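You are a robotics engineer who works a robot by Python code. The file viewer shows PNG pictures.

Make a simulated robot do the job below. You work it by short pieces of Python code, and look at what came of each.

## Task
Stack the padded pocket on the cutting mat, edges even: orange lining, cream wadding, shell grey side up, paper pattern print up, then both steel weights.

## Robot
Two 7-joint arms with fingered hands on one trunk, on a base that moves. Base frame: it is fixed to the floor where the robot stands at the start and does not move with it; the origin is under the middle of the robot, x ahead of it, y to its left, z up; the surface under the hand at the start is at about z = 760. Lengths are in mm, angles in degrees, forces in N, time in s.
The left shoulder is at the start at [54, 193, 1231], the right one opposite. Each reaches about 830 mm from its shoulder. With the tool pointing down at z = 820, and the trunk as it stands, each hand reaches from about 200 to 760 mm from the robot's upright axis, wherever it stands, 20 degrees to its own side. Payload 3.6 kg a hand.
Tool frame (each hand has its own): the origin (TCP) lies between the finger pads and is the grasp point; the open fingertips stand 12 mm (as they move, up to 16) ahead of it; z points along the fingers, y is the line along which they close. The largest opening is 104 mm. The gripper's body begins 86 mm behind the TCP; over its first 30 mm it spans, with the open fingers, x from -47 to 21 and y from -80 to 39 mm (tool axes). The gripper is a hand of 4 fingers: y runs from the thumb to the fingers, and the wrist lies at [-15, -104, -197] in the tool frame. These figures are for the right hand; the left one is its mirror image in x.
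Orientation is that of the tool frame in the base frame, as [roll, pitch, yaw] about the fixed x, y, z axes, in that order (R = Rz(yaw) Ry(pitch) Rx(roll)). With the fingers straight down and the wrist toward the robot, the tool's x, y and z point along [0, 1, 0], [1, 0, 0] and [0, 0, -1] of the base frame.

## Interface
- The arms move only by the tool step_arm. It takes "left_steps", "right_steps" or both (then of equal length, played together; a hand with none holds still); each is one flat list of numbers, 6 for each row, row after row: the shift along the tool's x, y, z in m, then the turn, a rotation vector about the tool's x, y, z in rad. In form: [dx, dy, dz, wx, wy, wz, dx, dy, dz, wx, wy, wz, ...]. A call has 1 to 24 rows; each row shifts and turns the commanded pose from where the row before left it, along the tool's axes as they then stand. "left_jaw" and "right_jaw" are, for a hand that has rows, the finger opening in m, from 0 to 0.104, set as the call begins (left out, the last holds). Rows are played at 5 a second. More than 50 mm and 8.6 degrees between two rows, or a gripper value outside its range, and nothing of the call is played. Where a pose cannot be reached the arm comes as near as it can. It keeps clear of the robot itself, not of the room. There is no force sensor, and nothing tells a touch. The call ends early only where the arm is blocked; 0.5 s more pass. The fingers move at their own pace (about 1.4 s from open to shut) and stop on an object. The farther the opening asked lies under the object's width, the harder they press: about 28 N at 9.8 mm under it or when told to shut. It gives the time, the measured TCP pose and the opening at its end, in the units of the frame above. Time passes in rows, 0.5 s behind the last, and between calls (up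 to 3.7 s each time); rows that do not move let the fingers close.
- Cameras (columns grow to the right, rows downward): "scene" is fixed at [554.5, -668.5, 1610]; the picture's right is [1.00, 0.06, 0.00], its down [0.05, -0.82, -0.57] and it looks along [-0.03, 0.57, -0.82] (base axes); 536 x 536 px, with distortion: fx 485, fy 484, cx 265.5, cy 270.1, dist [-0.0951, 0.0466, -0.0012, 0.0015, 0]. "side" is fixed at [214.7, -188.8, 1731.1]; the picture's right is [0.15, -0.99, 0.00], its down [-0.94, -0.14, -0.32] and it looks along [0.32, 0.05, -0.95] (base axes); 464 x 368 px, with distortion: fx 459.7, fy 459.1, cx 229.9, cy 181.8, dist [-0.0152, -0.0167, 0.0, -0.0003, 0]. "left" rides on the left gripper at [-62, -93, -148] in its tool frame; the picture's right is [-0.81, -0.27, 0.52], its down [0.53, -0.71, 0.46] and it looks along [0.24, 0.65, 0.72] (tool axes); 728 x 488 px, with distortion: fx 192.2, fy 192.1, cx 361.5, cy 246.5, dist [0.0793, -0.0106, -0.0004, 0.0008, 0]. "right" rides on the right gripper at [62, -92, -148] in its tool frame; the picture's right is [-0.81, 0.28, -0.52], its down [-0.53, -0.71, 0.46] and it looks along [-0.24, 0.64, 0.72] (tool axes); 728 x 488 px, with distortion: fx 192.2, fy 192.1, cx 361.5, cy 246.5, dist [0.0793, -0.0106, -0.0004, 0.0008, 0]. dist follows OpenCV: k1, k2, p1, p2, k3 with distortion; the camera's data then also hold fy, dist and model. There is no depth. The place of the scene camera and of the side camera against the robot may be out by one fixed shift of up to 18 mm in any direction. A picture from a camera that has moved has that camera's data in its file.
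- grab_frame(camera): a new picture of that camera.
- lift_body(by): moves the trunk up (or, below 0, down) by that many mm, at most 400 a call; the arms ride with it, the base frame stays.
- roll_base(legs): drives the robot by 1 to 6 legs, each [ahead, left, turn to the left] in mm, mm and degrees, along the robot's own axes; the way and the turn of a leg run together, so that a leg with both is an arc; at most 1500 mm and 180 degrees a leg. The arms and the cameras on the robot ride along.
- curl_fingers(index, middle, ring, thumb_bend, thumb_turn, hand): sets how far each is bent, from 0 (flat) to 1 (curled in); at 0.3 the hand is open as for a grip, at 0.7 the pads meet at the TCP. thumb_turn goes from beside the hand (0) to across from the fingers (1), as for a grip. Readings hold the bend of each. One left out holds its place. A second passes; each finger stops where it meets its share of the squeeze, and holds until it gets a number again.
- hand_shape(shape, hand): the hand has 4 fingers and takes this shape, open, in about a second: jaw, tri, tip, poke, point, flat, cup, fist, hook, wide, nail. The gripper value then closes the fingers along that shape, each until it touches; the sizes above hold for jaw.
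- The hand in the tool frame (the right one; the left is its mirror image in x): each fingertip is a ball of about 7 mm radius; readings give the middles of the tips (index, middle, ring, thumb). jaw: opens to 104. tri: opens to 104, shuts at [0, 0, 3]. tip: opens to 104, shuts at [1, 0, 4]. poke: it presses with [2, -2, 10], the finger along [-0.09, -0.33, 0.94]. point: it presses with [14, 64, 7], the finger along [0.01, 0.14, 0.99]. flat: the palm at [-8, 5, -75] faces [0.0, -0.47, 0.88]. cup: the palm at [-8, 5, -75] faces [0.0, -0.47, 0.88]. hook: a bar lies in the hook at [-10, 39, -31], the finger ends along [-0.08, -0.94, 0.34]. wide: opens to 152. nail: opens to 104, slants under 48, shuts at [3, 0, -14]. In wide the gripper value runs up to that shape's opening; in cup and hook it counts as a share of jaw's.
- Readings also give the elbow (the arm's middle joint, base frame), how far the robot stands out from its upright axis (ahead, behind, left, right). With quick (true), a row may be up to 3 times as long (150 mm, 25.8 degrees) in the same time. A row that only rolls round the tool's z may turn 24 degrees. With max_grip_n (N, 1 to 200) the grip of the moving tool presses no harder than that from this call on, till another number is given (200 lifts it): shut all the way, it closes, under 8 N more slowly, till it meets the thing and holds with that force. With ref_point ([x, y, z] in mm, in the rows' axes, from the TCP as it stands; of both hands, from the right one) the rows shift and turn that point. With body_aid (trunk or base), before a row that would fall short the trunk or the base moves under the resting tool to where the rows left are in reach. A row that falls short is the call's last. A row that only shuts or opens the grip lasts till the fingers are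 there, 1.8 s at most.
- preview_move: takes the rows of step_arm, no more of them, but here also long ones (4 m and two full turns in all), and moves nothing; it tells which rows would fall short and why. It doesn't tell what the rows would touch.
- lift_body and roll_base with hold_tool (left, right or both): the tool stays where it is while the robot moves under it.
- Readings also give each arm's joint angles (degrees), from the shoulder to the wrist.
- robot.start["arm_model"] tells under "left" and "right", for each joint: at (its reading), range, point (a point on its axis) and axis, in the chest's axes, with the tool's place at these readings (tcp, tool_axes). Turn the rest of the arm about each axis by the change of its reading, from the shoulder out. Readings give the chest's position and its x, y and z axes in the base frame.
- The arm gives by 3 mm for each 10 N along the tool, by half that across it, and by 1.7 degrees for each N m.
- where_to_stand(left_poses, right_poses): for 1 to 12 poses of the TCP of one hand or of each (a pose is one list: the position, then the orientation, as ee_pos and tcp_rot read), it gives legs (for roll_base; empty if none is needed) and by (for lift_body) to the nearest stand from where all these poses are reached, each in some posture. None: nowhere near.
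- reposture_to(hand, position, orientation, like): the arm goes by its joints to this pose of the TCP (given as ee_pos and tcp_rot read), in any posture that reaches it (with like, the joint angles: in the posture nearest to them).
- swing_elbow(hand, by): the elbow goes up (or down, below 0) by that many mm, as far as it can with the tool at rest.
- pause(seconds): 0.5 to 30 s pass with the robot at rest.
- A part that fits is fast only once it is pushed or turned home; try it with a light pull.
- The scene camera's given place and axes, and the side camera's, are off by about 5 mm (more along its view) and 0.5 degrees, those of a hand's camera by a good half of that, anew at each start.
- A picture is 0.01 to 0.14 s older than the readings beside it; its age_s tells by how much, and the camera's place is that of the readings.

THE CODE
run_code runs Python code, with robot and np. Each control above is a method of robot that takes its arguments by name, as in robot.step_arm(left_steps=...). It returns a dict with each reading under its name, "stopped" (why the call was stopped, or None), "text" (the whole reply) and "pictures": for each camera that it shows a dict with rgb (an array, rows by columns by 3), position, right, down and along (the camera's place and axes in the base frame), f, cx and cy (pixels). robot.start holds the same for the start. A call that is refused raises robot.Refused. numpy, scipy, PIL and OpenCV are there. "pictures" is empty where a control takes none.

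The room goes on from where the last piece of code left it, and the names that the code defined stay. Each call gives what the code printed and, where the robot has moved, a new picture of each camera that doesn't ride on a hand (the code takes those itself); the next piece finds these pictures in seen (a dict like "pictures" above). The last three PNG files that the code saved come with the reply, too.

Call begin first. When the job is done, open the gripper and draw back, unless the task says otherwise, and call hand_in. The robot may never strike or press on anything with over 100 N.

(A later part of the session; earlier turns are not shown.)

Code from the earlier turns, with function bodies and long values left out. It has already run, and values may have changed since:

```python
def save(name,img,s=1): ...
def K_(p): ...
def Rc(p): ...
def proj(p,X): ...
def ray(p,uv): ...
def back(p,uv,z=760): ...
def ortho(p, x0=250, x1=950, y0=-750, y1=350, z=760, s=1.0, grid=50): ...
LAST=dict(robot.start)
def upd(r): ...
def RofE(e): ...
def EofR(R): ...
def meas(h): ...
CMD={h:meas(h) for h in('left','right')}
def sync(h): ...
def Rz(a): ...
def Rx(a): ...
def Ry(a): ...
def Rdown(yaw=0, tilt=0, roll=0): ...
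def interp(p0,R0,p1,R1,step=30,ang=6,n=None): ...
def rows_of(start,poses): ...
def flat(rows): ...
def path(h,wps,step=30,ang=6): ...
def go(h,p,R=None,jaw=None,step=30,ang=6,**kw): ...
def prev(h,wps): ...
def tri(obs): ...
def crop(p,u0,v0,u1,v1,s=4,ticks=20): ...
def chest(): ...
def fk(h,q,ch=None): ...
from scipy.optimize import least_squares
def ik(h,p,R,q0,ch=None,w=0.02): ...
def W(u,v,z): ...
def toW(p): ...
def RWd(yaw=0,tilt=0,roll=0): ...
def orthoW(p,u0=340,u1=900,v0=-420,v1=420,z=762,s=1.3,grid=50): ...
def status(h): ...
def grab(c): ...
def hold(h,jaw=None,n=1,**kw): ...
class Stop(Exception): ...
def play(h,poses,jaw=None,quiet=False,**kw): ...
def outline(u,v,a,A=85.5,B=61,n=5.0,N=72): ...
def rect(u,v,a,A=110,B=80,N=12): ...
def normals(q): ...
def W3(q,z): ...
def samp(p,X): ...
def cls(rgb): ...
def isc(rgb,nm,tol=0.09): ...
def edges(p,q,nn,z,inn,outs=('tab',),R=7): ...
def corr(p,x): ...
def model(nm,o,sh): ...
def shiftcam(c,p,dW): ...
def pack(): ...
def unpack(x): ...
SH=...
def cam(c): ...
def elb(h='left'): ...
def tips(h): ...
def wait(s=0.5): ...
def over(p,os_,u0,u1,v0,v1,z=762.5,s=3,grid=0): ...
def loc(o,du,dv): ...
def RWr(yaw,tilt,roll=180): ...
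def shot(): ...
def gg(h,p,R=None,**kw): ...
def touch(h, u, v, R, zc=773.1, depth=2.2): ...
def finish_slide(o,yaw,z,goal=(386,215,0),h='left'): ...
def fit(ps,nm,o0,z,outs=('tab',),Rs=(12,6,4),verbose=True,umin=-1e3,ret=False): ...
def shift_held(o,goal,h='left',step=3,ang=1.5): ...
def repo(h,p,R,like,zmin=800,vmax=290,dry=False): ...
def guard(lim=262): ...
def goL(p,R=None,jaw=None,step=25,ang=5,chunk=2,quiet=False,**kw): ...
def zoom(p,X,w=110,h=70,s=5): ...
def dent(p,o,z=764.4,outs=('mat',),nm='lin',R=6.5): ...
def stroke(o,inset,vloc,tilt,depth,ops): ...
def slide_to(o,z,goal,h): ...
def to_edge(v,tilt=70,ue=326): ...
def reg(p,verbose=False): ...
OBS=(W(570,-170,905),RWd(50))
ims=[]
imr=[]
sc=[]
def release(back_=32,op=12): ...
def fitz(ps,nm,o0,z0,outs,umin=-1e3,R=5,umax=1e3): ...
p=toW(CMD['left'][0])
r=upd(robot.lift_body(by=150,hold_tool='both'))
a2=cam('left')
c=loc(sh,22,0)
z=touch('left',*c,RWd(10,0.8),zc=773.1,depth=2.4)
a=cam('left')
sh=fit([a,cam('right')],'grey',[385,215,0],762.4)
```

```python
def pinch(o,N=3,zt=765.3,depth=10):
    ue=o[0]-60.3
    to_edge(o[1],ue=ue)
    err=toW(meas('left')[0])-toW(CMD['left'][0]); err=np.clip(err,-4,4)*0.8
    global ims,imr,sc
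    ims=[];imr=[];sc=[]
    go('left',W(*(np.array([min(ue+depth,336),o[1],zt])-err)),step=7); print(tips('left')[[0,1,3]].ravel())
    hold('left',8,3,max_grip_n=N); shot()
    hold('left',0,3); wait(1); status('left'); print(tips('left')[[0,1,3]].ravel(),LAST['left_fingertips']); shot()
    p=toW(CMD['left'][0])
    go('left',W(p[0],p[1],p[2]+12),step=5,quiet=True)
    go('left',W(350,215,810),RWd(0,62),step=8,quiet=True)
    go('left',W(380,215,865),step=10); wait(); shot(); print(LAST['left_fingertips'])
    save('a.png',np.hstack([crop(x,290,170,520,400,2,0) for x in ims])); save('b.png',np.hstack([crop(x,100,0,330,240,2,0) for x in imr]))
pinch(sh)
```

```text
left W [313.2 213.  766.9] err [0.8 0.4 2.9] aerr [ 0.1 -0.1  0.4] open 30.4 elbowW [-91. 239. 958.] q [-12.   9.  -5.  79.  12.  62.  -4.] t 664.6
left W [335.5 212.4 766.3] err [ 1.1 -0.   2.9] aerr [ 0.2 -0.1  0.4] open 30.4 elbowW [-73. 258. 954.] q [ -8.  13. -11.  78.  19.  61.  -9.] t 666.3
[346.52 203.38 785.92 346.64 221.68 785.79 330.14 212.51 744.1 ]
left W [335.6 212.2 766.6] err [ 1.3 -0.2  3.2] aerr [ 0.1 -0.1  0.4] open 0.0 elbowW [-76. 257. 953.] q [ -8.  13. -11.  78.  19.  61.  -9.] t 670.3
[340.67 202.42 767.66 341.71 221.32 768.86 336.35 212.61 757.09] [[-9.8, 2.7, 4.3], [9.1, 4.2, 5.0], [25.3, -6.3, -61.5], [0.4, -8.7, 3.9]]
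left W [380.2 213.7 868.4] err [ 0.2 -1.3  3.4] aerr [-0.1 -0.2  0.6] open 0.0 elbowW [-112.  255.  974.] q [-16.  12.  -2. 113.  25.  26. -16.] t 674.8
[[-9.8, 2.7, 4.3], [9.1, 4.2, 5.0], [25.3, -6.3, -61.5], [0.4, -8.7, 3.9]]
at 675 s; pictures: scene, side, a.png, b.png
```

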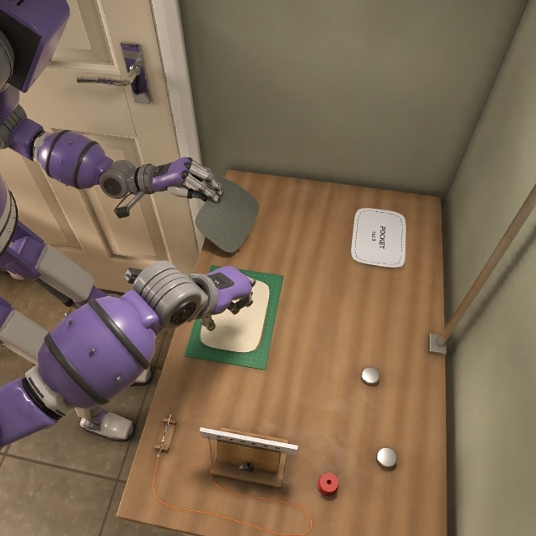

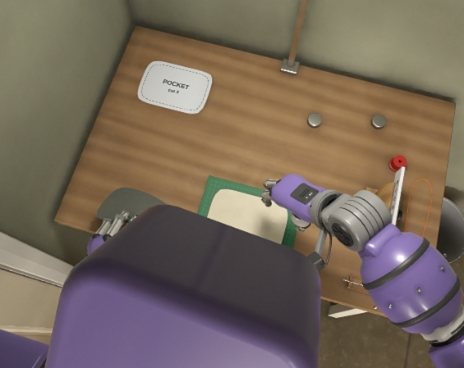

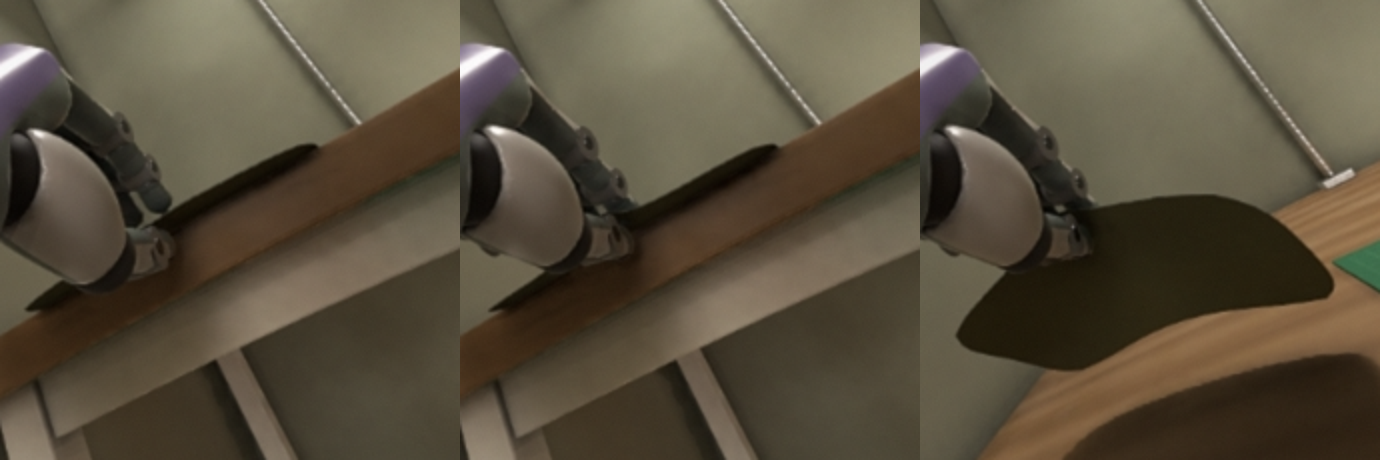

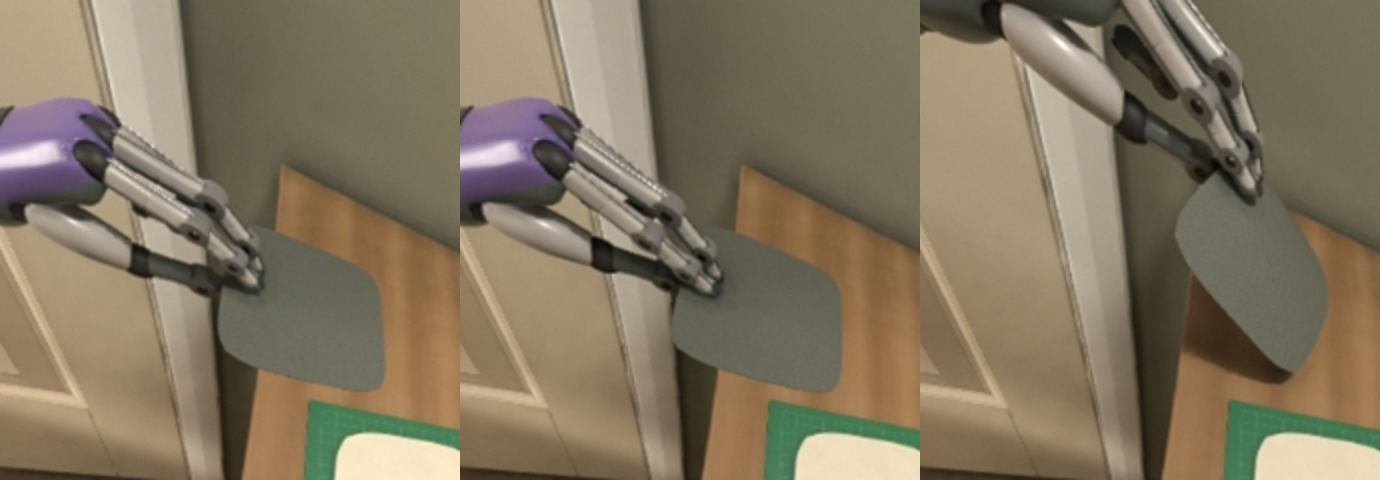

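```python
go('right',*OBS); wait()
STK=np.array([465.1,-0.1,0.04])
def multi(c,n=3):
    ps=[cam(c) for _ in range(n)]; p=dict(ps[-1]); p['rgb']=np.mean([q['rgb'] for q in ps],0).round().astype(np.uint8); return p
b=reg(multi('right'),True); sd=multi('side')
wr=fit([b],'wad',STK,768.8,('mat','lin'),Rs=(6,5)); wr2=fit([b],'wad',STK,768.8,('mat','lin'),Rs=(6,5),umin=10)
ws=fit([sd],'wad',STK,768.8,('mat','lin'),Rs=(8,8),umin=10)
goL(W(440,110,885),RWd(0,58),step=20)
goL(W(444,0,882),RWd(2,58),step=20)
ims=[];imr=[];sc=[]
goL(W(443,-1,855),step=7); shot()
goL(W(436,-1,833),step=6); shot()
goL(W(428,-1,815),step=5); shot()
save('a.png',np.hstack([crop(x,80,110,310,330,2,0) for x in imr]))
save('c.png',np.hstack([over(x,[STK],360,570,-130,130,z=769,s=1.8) for x in imr]))
```

```text
right W [ 569.3 -170.   907.3] err [-0.7  0.   2.3] aerr [ 0.1 -0.1 -0.1] open 56.9 elbowW [ 253. -388. 1093.] q [ 73.  43. -54.  85.  75. -60. -21.] t 676.9
reg [ 0.59 -1.32  0.34 -0.03 -0.03  0.02] sides [24 22 13 24] rms 0.15
wad [465.2  -0.5   0. ] n 63 rms 0.35 max 0.8
wad [465.2  -0.6   0.2] n 33 rms 0.35 max 0.8
wad [465.2  -0.4   0.2] n 33 rms 0.39 max 1.0
left W [439.3 108.9 887.8] err [-0.7 -1.1  2.8] aerr [-0.  -0.2  0. ] open 0.0 elbowW [-46. 241. 938.] q [ -2.  11. -22. 115.  76.  25. -76.] t 682.0
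left W [444.7  -0.5 885.5] err [ 0.7 -0.5  3.5] aerr [-0.1 -0.3  0.1] open 0.0 elbowW [ 17. 207. 923.] q [ 11.   7. -44. 104.  82.  47. -87.] t 685.2
left W [444.8  -1.2 856.3] err [ 1.8 -0.2  1.3] aerr [-0.1 -0.3  0. ] open 0.0 elbowW [ 24. 211. 919.] q [ 12.   7. -45.  98.  78.  49. -80.] t 687.1
left W [436.7  -1.1 835.8] err [ 0.7 -0.1  2.8] aerr [-0.2 -0.3  0. ] open 0.0 elbowW [ 28. 215. 922.] q [ 13.   8. -47.  93.  75.  52. -75.] t 688.9
left W [427.8  -1.7 817.1] err [-0.2 -0.7  2.1] aerr [-0.1 -0.3  0. ] open 0.0 elbowW [ 24. 214. 923.] q [ 13.   8. -48.  89.  73.  54. -71.] t 690.6
at 691 s; pictures: scene, side, a.png, c.png
```

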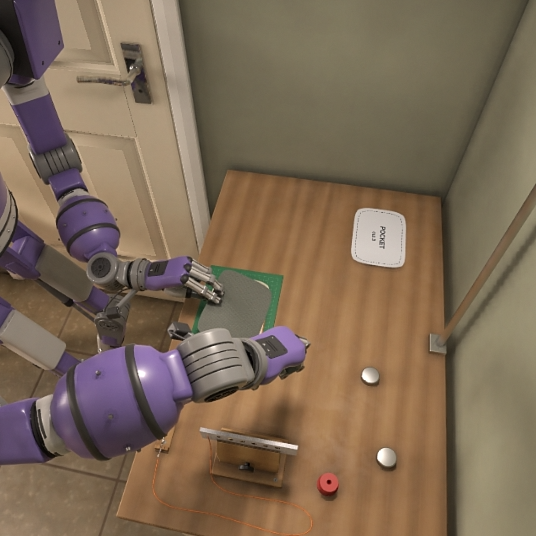

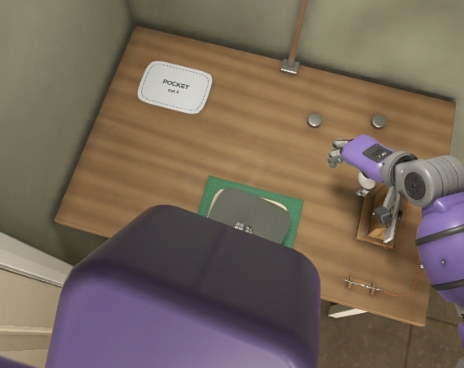

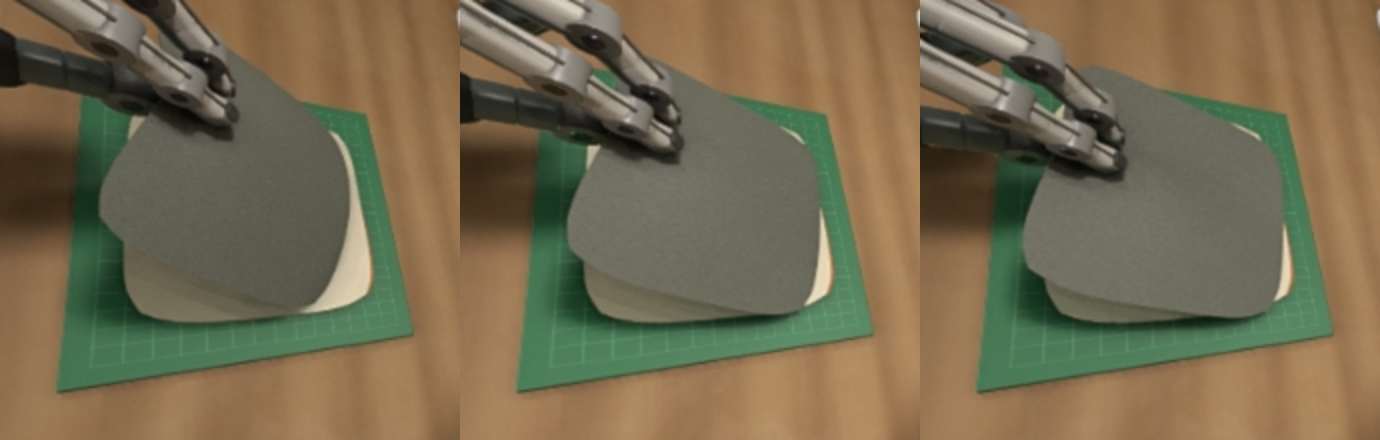

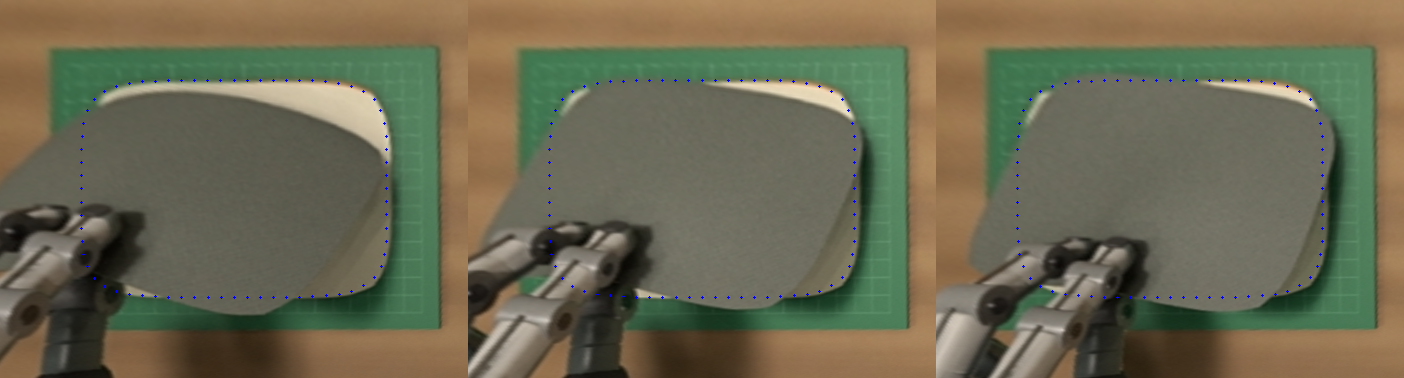

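```python
goL(W(419,-2,791),RWd(6,58),step=4,ang=1); wait()
def look(nm,o0,z,outs,umin=10,Rs=(8,5)):
    b=reg(multi('right')); sd=multi('side')
    o=fit([b],nm,o0,z,outs,Rs=Rs,umin=umin)
    try: o2=fit([sd],nm,o,z,outs,Rs=(7,7),umin=umin)
    except Exception as e: print('side failed'); o2=None
    save('c.png',np.hstack([over(x,[STK],380,550,-115,115,z=z,s=3) for x in (b,sd)]))
    return o,o2
sh,sh2=look('grey',STK,770.5,('mat','lin','wad'))
```

```text
left W [419.5  -2.4 793.4] err [ 0.5 -0.4  2.4] aerr [-0.1 -0.4  0.1] open 0.0 elbowW [ 28. 196. 922.] q [ 14.   4. -49.  82.  70.  60. -67.] t 693.2
grey [465.   -1.4  -1.3] n 26 rms 0.66 max 1.5
grey [465.7  -0.9  -0.8] n 33 rms 1.35 max 4.0
at 694 s; pictures: scene, side, c.png
```

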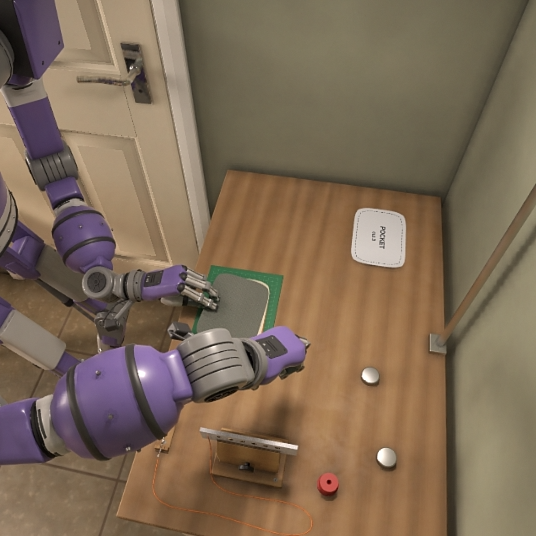

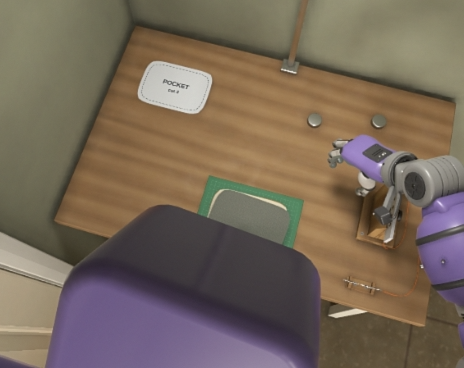

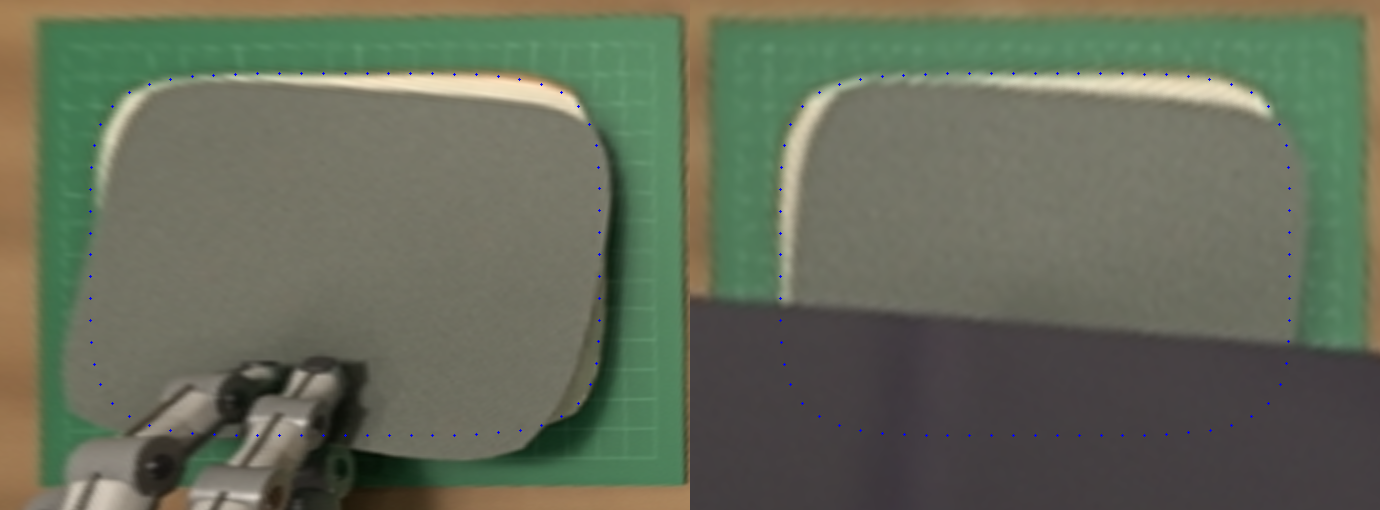

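```python
LUM=dict(grey=(65,145),wad=(150,256),pap=(150,256),lin=(90,256))
def edges2(p,q,nn,z,inn,R=7,win=3.5):
    s=np.arange(-R,R+win+.01,0.25); res=[]
    pts=q[:,None,:]+s[None,:,None]*nn[:,None,:]
    col,uv=samp(p,W3(pts.reshape(-1,2),z)); col=col.reshape(len(q),len(s),3); uv=uv.reshape(len(q),len(s),2); nw=int(win*4)
    for i in range(len(q)):
        c=col[i]
        if np.isnan(c).any(): continue
        ci=c[:5].mean(0)
        if not isc(ci,inn) or not LUM[inn][0]<ci[0]<LUM[inn][1]: continue
        d=np.linalg.norm(c-ci,axis=1); k=np.argmax(d>15)
        if k<5 or k>len(s)-nw-1: continue
        h=d[k:k+nw].max()/2
        if h<12: continue
        k=np.argmax(d>h); w=(h-d[k-1])/(d[k]-d[k-1])
        res.append((i,uv[i,k-1]*(1-w)+uv[i,k]*w))
    return np.array([r[0] for r in res],int),np.array([r[1] for r in res]).reshape(-1,2)
def fit2(ps,nm,o0,z,umin=-1e3,Rs=(8,6),freez=False,umax=1e3):
    x=np.r_[o0,z,0.]; q0,_=model('lin',[0,0,0],SH); keep=(q0[:,0]>umin)&(q0[:,0]<umax)
    for R_ in Rs:
        q,nn=model('lin',x[:3],SH); ob=[]
        for p in ps:
            idx,uv=edges2(p,q,nn,x[3],nm,R_)
            if len(idx) and keep[idx].any(): k=keep[idx]; ob.append((p,idx[k],ray(p,uv[k])))
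        def f(x):
            q,nn=model('lin',x[:3],SH); out=[]
            for p,idx,d in ob:
                X=toW(p['position']+d*((x[3]-p['position'][2])/d[:,2])[:,None])[:,:2]; out.append(((X-q[idx])*nn[idx]).sum(1)-x[4])
            return np.r_[np.concatenate(out),(x[3]-z)*(0.1 if freez else 30),x[4]*1.5]
        x=least_squares(f,x,loss='soft_l1',f_scale=0.7).x
    print(nm,x[:3].round(1),'z',x[3].round(1),'bloom',x[4].round(1),'n',[len(o[1]) for o in ob],'rms',np.sqrt(np.mean(f(x)[:-2]**2)).round(2)); return x[:3]
def look(nm,o0,z,umin=10):
    b=reg(multi('right')); sd=multi('side')
    o1=fit2([b],nm,o0,z,umin); o2=fit2([sd],nm,o1,z,umin); o=fit2([b,sd],nm,o1,z,umin,freez=True)
    save('c.png',np.hstack([over(x,[STK],380,550,-115,115,z=z,s=3) for x in (b,sd)]))
    return o
sh=look('grey',[459.8,-4,-3.3],770.5)
T=np.array([465.3,-0.2,0.25])
shift_held(sh,T,step=2,ang=1)
sh=look('grey',T,770.5)
```

```text
grey [461.3  -3.5  -3.5] z 770.5 bloom -1.0 n [33] rms 0.51
grey [459.8  -4.5  -3.7] z 770.5 bloom -0.1 n [33] rms 0.52
grey [460.4  -4.4  -3.7] z 771.5 bloom -0.7 n [33, 33] rms 0.66
left W [423.1  -1.  793.4] err [-0.7 -0.4  2.4] aerr [-0.1 -0.2  0.2] open 0.0 elbowW [ 31. 182. 919.] q [ 15.   2. -49.  79.  71.  64. -68.] t 695.0
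grey [465.2   0.9  -1.5] z 770.5 bloom -0.5 n [33] rms 0.77
grey [463.7   0.3  -1.6] z 770.5 bloom 0.5 n [33] rms 0.66
grey [464.3   0.4  -1.6] z 771.1 bloom 0.1 n [33, 33] rms 0.83
at 695 s; pictures: scene, side, c.png
```

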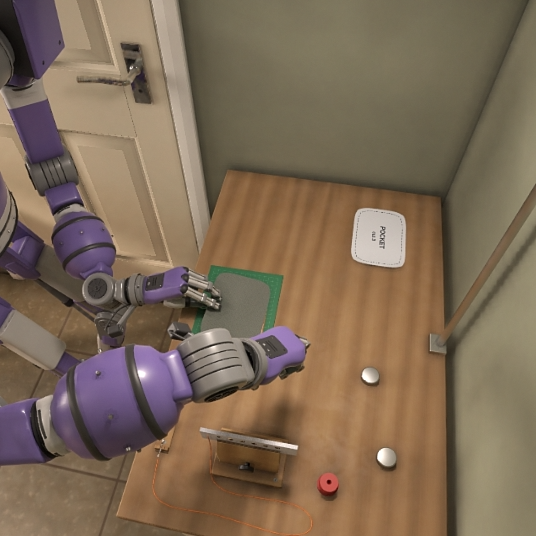

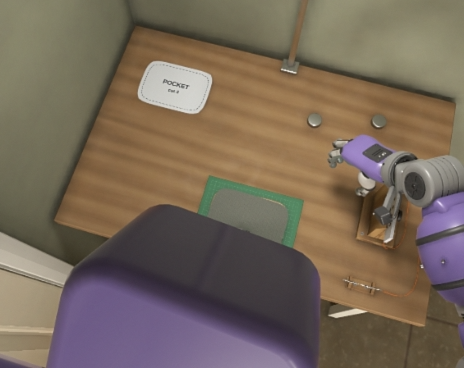

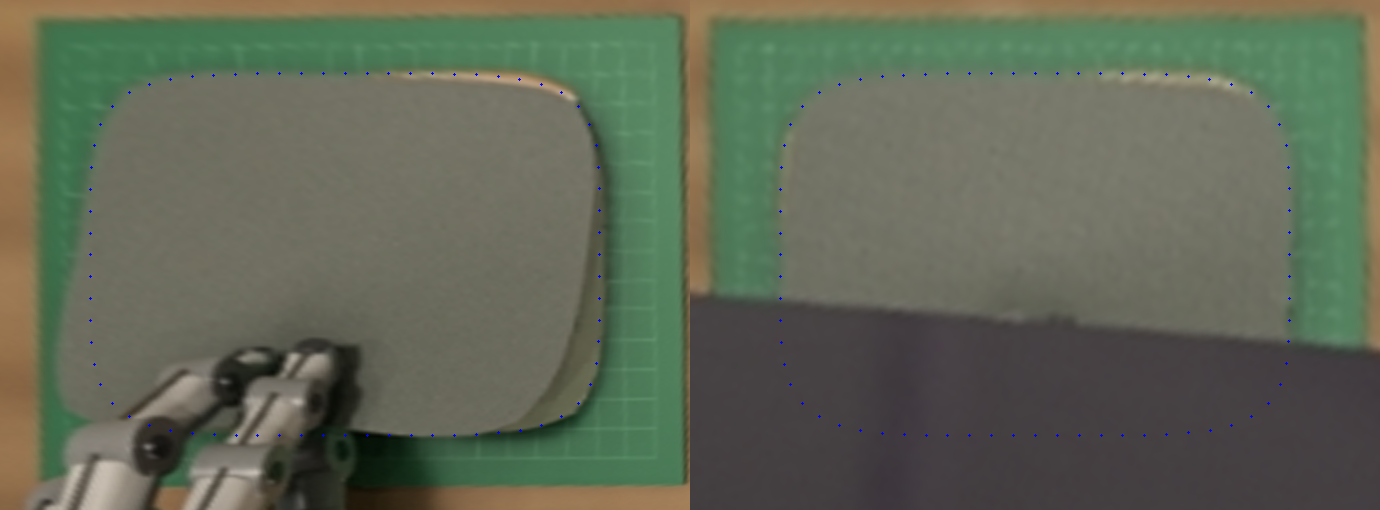

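```python
for it in range(3):
    shift_held(sh,T+[0,0,0.4*(T[2]-sh[2])],step=1.5,ang=0.8)
    sh=look('grey',T,771)
    if np.hypot(*(sh-T)[:2])<0.9 and abs(sh[2]-T[2])<0.4: break
```

```text
left W [426.  -3. 794.] err [ 1.1 -0.   3. ] aerr [-0.  -0.4  0.3] open 0.0 elbowW [ 47. 179. 920.] q [ 17.   1. -52.  77.  74.  69. -69.] t 696.5
grey [467.3   0.4   2.2] z 771.0 bloom -0.7 n [33] rms 0.64
grey [466.8  -0.9   1.8] z 771.0 bloom -0.3 n [33] rms 0.37
grey [467.   -0.9   2.1] z 772.6 bloom -0.8 n [33, 33] rms 0.6
left W [424.2   0.8 793.3] err [0.9 1.3 2.3] aerr [-0.1 -0.2  0.2] open 0.0 elbowW [ 39. 191. 919.] q [ 17.   4. -53.  79.  75.  66. -69.] t 698.1
grey [466.8   2.    1.2] z 771.0 bloom -1.4 n [30] rms 0.53
grey [465.1  -0.3   0.7] z 771.0 bloom -0.0 n [33] rms 0.44
grey [465.9   0.1   1. ] z 772.3 bloom -1.1 n [33, 33] rms 0.9
left W [422.5  -1.2 793.6] err [-0.1 -1.3  2.6] aerr [-0.2 -0.3  0.4] open 0.0 elbowW [ 43. 195. 920.] q [ 17.   4. -53.  80.  74.  66. -69.] t 699.3
grey [465.8   2.4  -0. ] z 771.0 bloom -1.5 n [29] rms 1.18
grey [465.2  -0.4   1.4] z 771.0 bloom -0.2 n [33] rms 0.64
grey [465.1  -0.1   0.7] z 773.4 bloom -1.1 n [31, 33] rms 1.12
at 700 s; pictures: scene, side, c.png
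```

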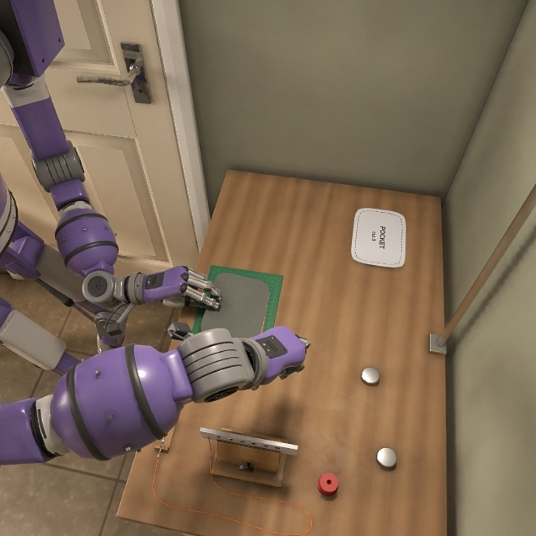

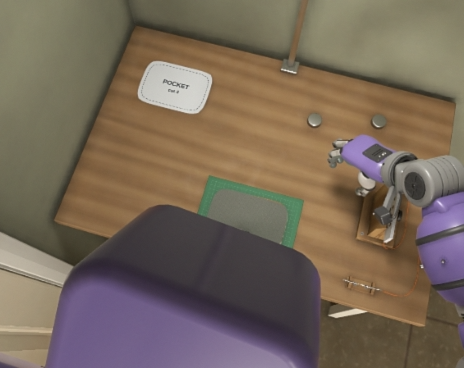

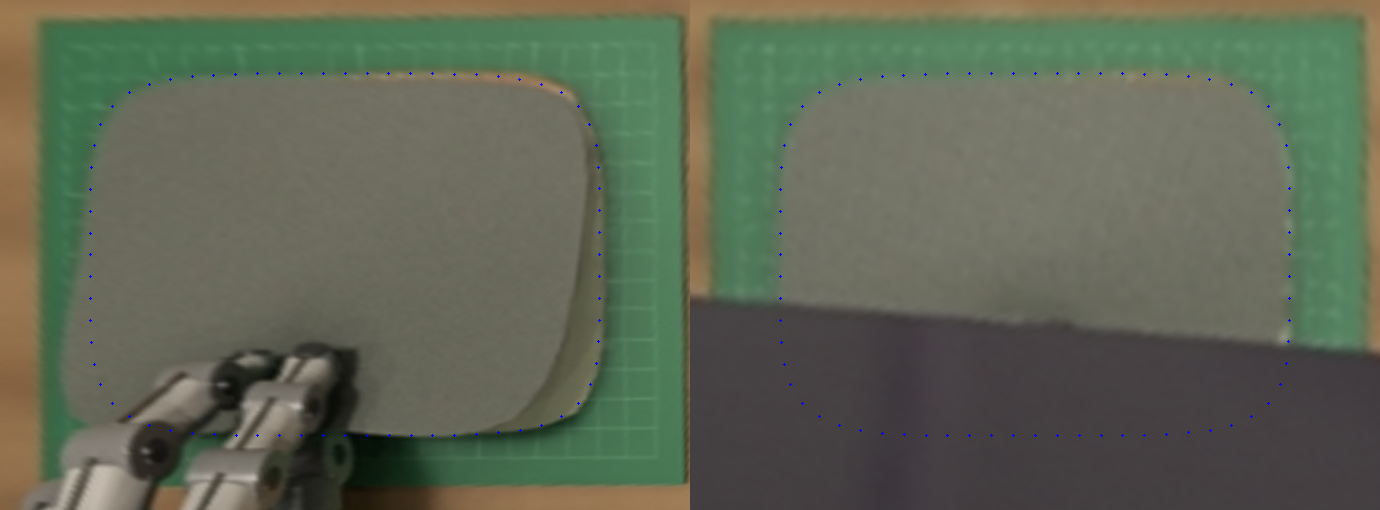

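```python
shift_held(np.array([464.6,0.5,-0.5]),T,step=1,ang=0.5)
sh=look('grey',T,771)
```

```text
left W [423.3  -0.8 794.5] err [-0.1  0.4  3.5] aerr [-0.  -0.3  0.2] open 0.0 elbowW [ 45. 191. 918.] q [ 17.   4. -53.  79.  74.  66. -69.] t 700.4
grey [466.7   1.5   1.6] z 771.0 bloom -1.4 n [30] rms 0.63
grey [464.9  -0.4   0.4] z 771.0 bloom -0.1 n [33] rms 0.36
grey [465.6  -0.1   0.9] z 772.2 bloom -1.0 n [32, 33] rms 0.84
at 701 s; pictures: scene, side, c.png
```

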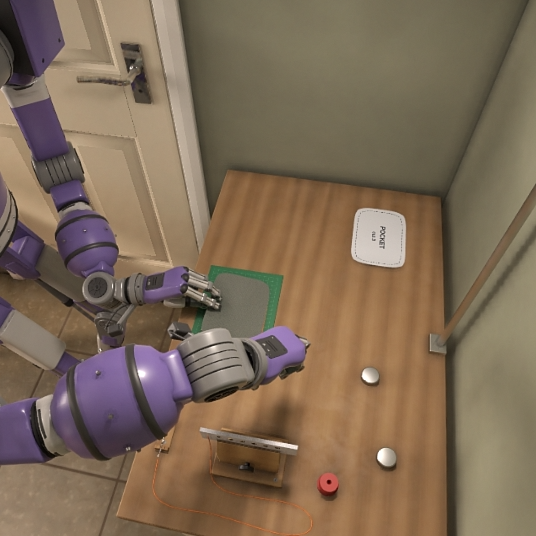

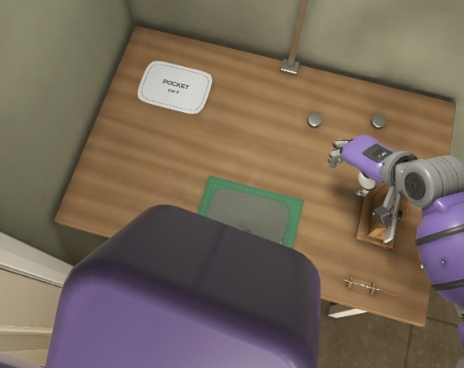

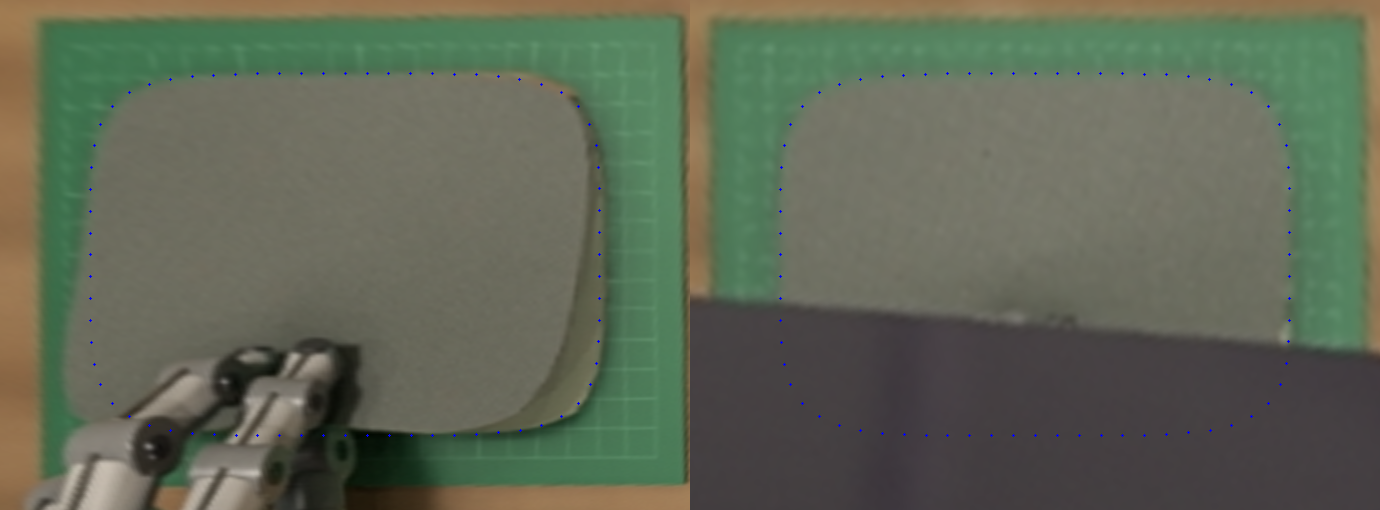

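```python
hold('left',10,3); status('left'); wait()
sh=look('grey',T,771)
```

```text
left W [423.1  -0.7 794.5] err [-0.2  0.5  3.5] aerr [-0.2 -0.2  0.2] open 11.1 elbowW [ 45. 191. 918.] q [ 17.   4. -53.  79.  74.  66. -69.] t 702.2
grey [467.7   0.2   0.8] z 771.0 bloom 0.0 n [33] rms 0.7
grey [468.    0.8   0.6] z 771.0 bloom -0.7 n [32] rms 0.38
grey [468.1   0.8   0.7] z 770.1 bloom -0.3 n [33, 32] rms 0.64
at 703 s; pictures: scene, side, c.png
```

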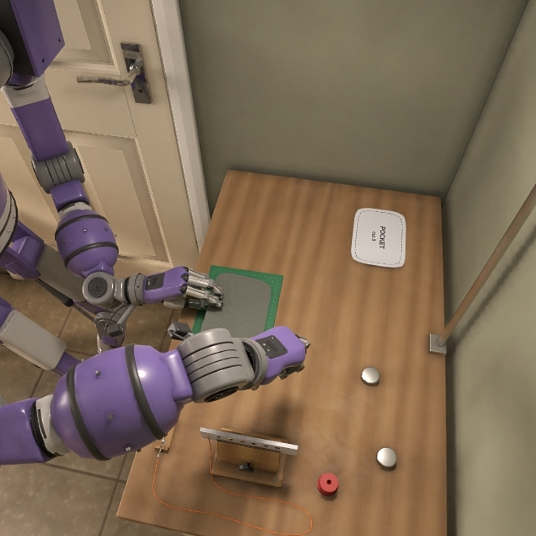

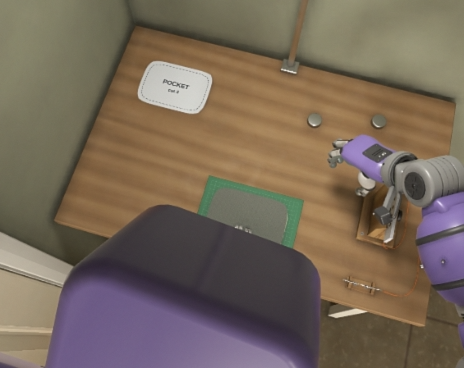

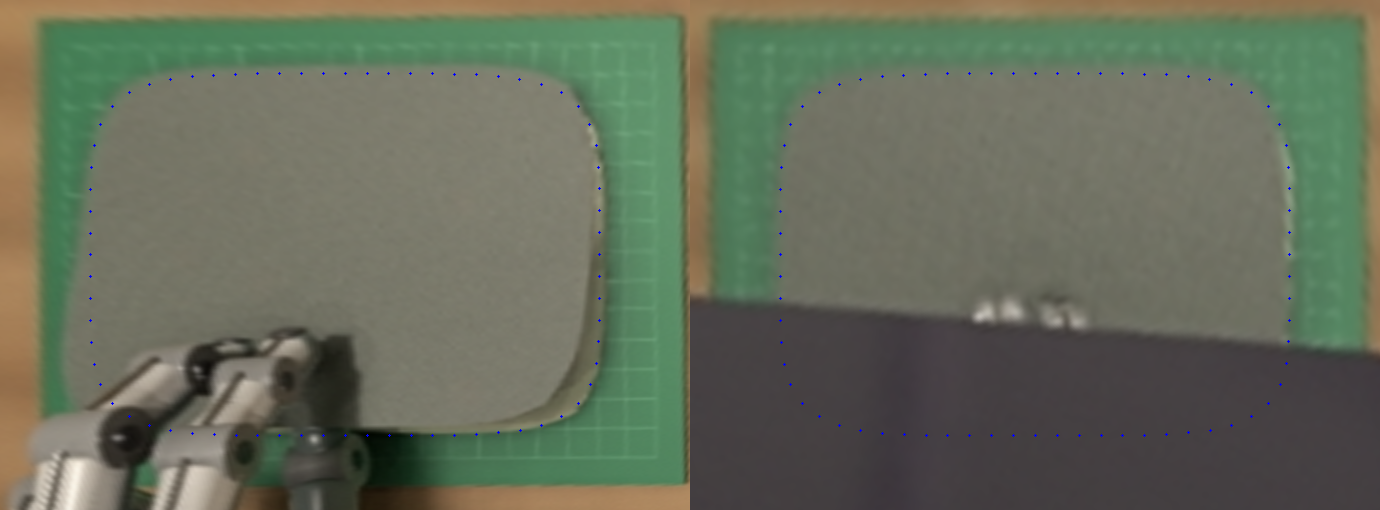

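```python
def regrip(o,T,nm,z):
    hold('left',0,3); wait(0.8)
    shift_held(o,T,step=1.2,ang=0.5)
    hold('left',10,3); wait(); return look(nm,T,z)
sh=regrip(sh,T+[0.3,0,0],'grey',770.5)
```

```text
left W [420.3  -1.5 793.2] err [-0.5  0.4  2.2] aerr [-0.2 -0.2  0.6] open 0.0 elbowW [ 43. 192. 917.] q [ 16.   4. -53.  80.  74.  66. -69.] t 706.0
grey [466.5  -4.1  -5.2] z 770.5 bloom -0.8 n [33] rms 0.6
grey [465.4  -3.7  -5.3] z 770.5 bloom -0.3 n [33] rms 0.59
grey [466.2  -3.6  -5.2] z 769.3 bloom -0.5 n [33, 33] rms 0.6
at 708 s; pictures: scene, side, c.png
```

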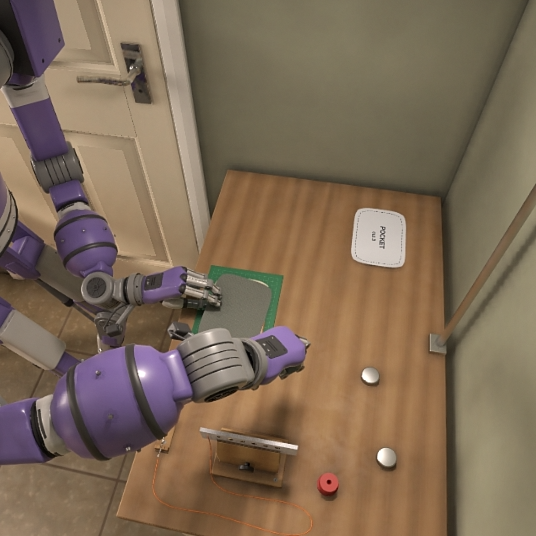

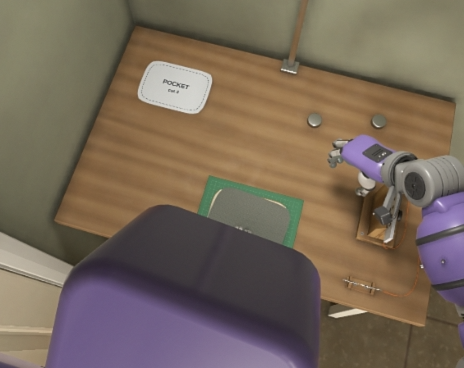

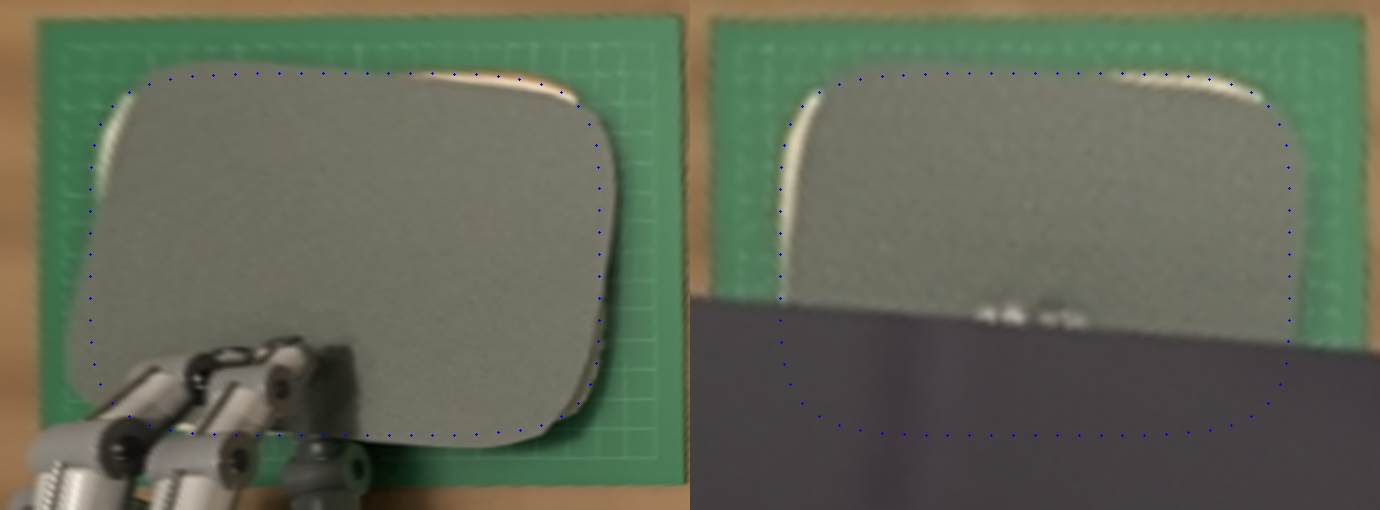

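```python
p,R_=CMD['left']; go('left',p,Rz(-10)@R_,ang=2)
hold('left',0,3); wait(0.8)
sh=look('grey',sh+[-2,-3,-6],771)
sh=look('grey',sh,771)
TH_=T+[-2.2,-0.6,0.1]
shift_held(sh,TH_,step=2,ang=1)
sh=look('grey',TH_,771)
```

```text
left W [420.1  -1.1 792.8] err [-0.7  0.7  1.8] aerr [-0.1 -0.2  0.3] open 12.1 elbowW [ 44. 231. 921.] q [ 17.  12. -55.  85.  75.  58. -66.] t 709.7
grey [466.6  -3.2  -6.9] z 771.0 bloom 0.0 n [33] rms 0.78
grey [466.   -3.4  -7.4] z 771.0 bloom -0.0 n [33] rms 0.65
grey [466.5  -3.3  -7.1] z 770.8 bloom -0.1 n [33, 33] rms 0.78
grey [466.6  -3.2  -6.9] z 771.0 bloom 0.0 n [33] rms 0.79
grey [466.   -3.4  -7.4] z 771.0 bloom -0.0 n [33] rms 0.64
grey [466.4  -3.3  -7.1] z 770.8 bloom -0.0 n [33, 33] rms 0.79
left W [418.5  -5.9 793.6] err [ 0.9 -0.6  2.6] aerr [-0.3 -0.3  0. ] open 0.0 elbowW [ 43. 202. 918.] q [ 16.   6. -54.  81.  75.  65. -68.] t 713.9
grey [463.4  -2.   -1.7] z 771.0 bloom 0.4 n [33] rms 0.68
grey [463.4  -3.   -2.5] z 771.0 bloom -0.4 n [33] rms 0.62
grey [463.5  -3.1  -2.1] z 772.3 bloom -0.4 n [33, 33] rms 0.88
at 714 s; pictures: scene, side, c.png
```

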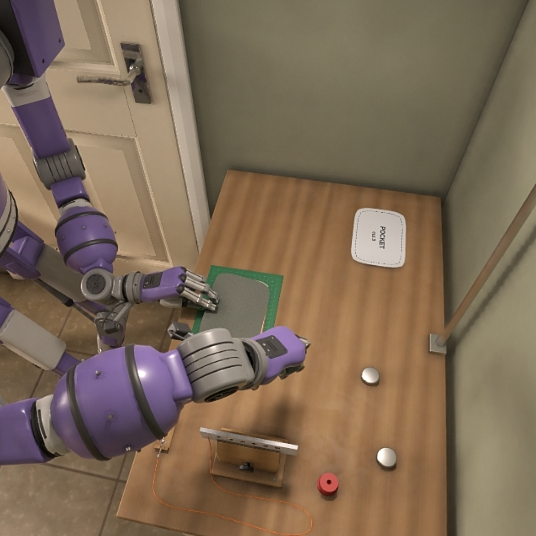

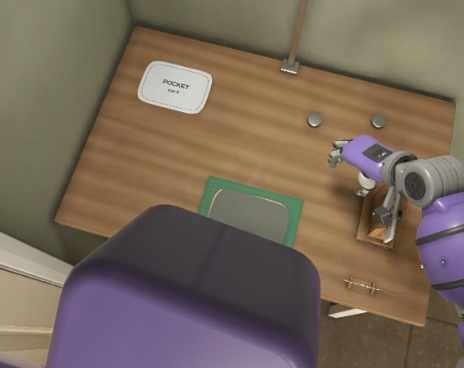

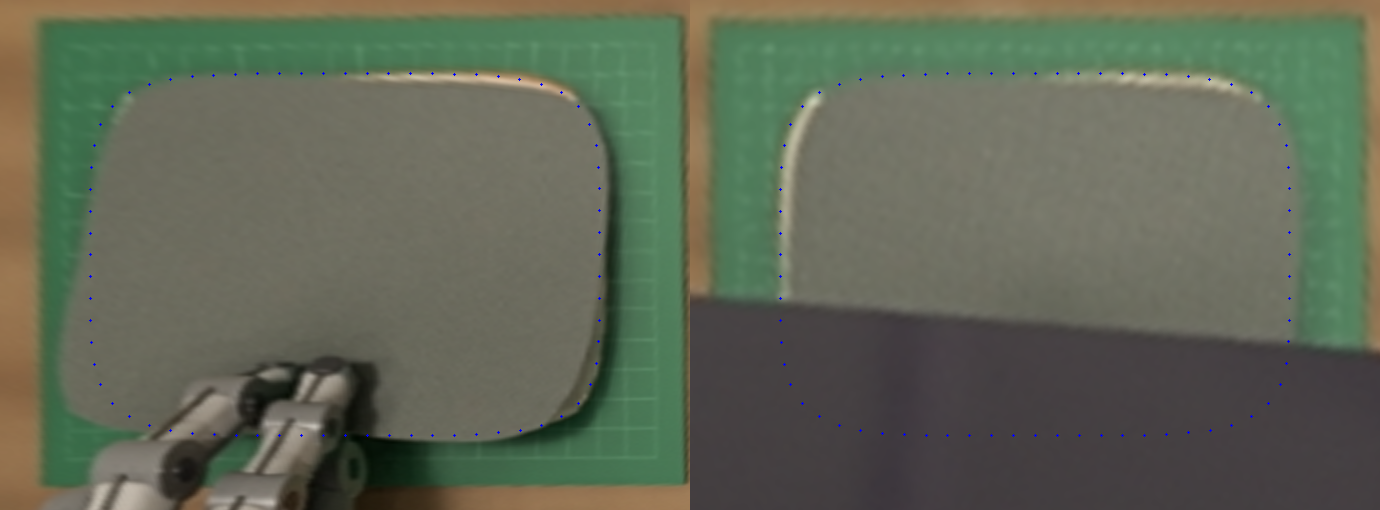

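```python
TH_=np.array([463.4,-0.6,0.3])
for it in range(4):
    shift_held(sh,sh+(TH_-sh)*0.9,step=1.2,ang=0.6)
    sh=look('grey',TH_,771.5)
    if np.hypot(*(sh-TH_)[:2])<0.9 and abs(sh[2]-TH_[2])<0.45: break
```

```text
left W [418.4  -5.5 793.6] err [ 0.7 -0.7  2.6] aerr [-0.2 -0.2  0.2] open 0.0 elbowW [ 41. 195. 918.] q [ 16.   4. -54.  80.  74.  66. -69.] t 715.7
grey [462.1  -1.1   0.3] z 771.5 bloom 0.4 n [33] rms 0.67
grey [462.7  -1.9  -0.1] z 771.5 bloom -0.8 n [32] rms 0.59
grey [462.2  -1.2   0. ] z 771.5 bloom 0.1 n [33, 32] rms 0.86
left W [419.9  -5.1 793.4] err [ 1.1 -0.7  2.4] aerr [-0.2 -0.3  0.5] open 0.0 elbowW [ 40. 192. 919.] q [ 16.   4. -54.  80.  74.  67. -69.] t 716.6
grey [463.4  -0.3  -0.3] z 771.5 bloom 0.3 n [33] rms 0.92
grey [464.7  -0.5   1.1] z 771.5 bloom 0.1 n [30] rms 0.74
grey [463.9  -0.3   0.1] z 771.8 bloom 0.3 n [33, 31] rms 1.02
at 717 s; pictures: scene, side, c.png
```

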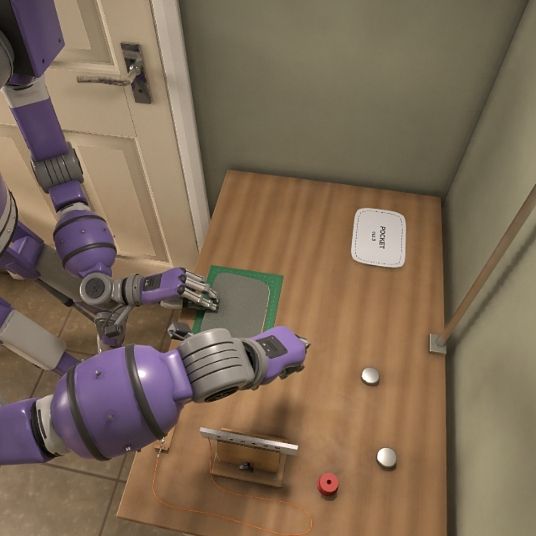

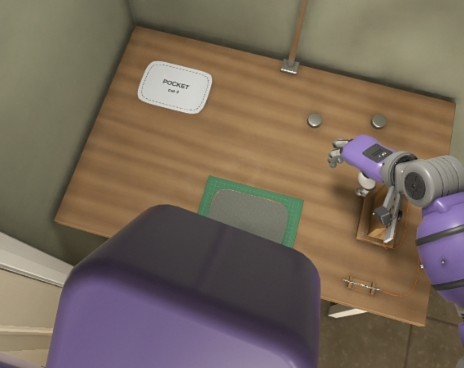

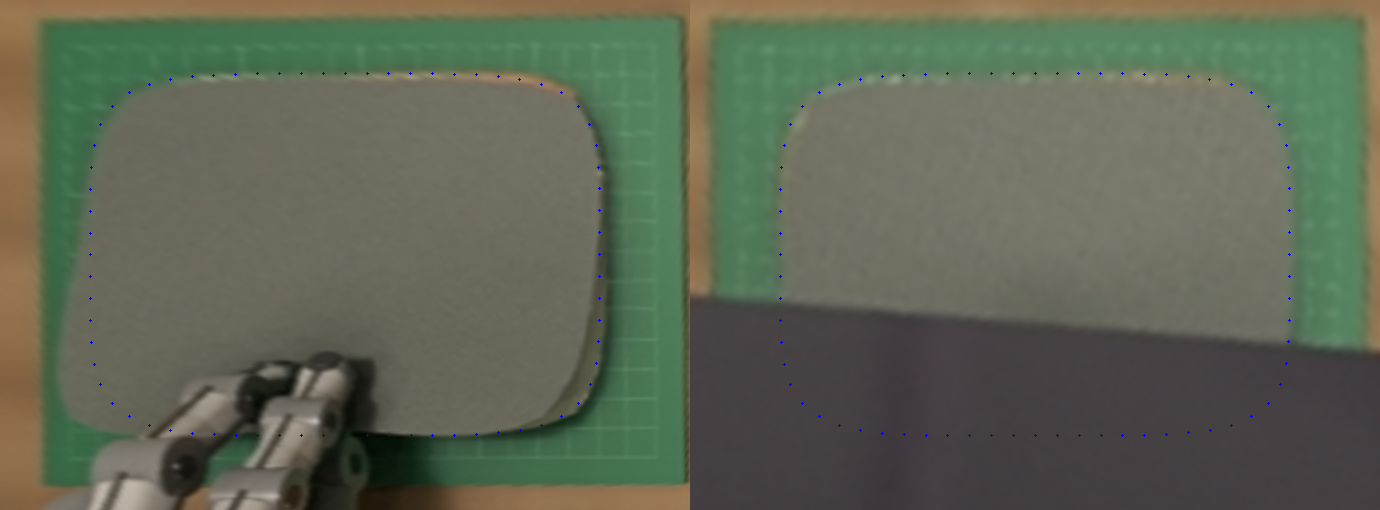

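```python
hold('left',10,3); wait()
sh=look('grey',T,770.5)
```

```text
grey [464.7   0.7   4.8] z 770.5 bloom -0.4 n [33] rms 0.52
grey [464.2   1.3   4.8] z 770.5 bloom -0.2 n [33] rms 0.72
grey [464.6   1.4   4.8] z 769.4 bloom -0.2 n [33, 33] rms 0.64
at 719 s; pictures: scene, side, c.png
```

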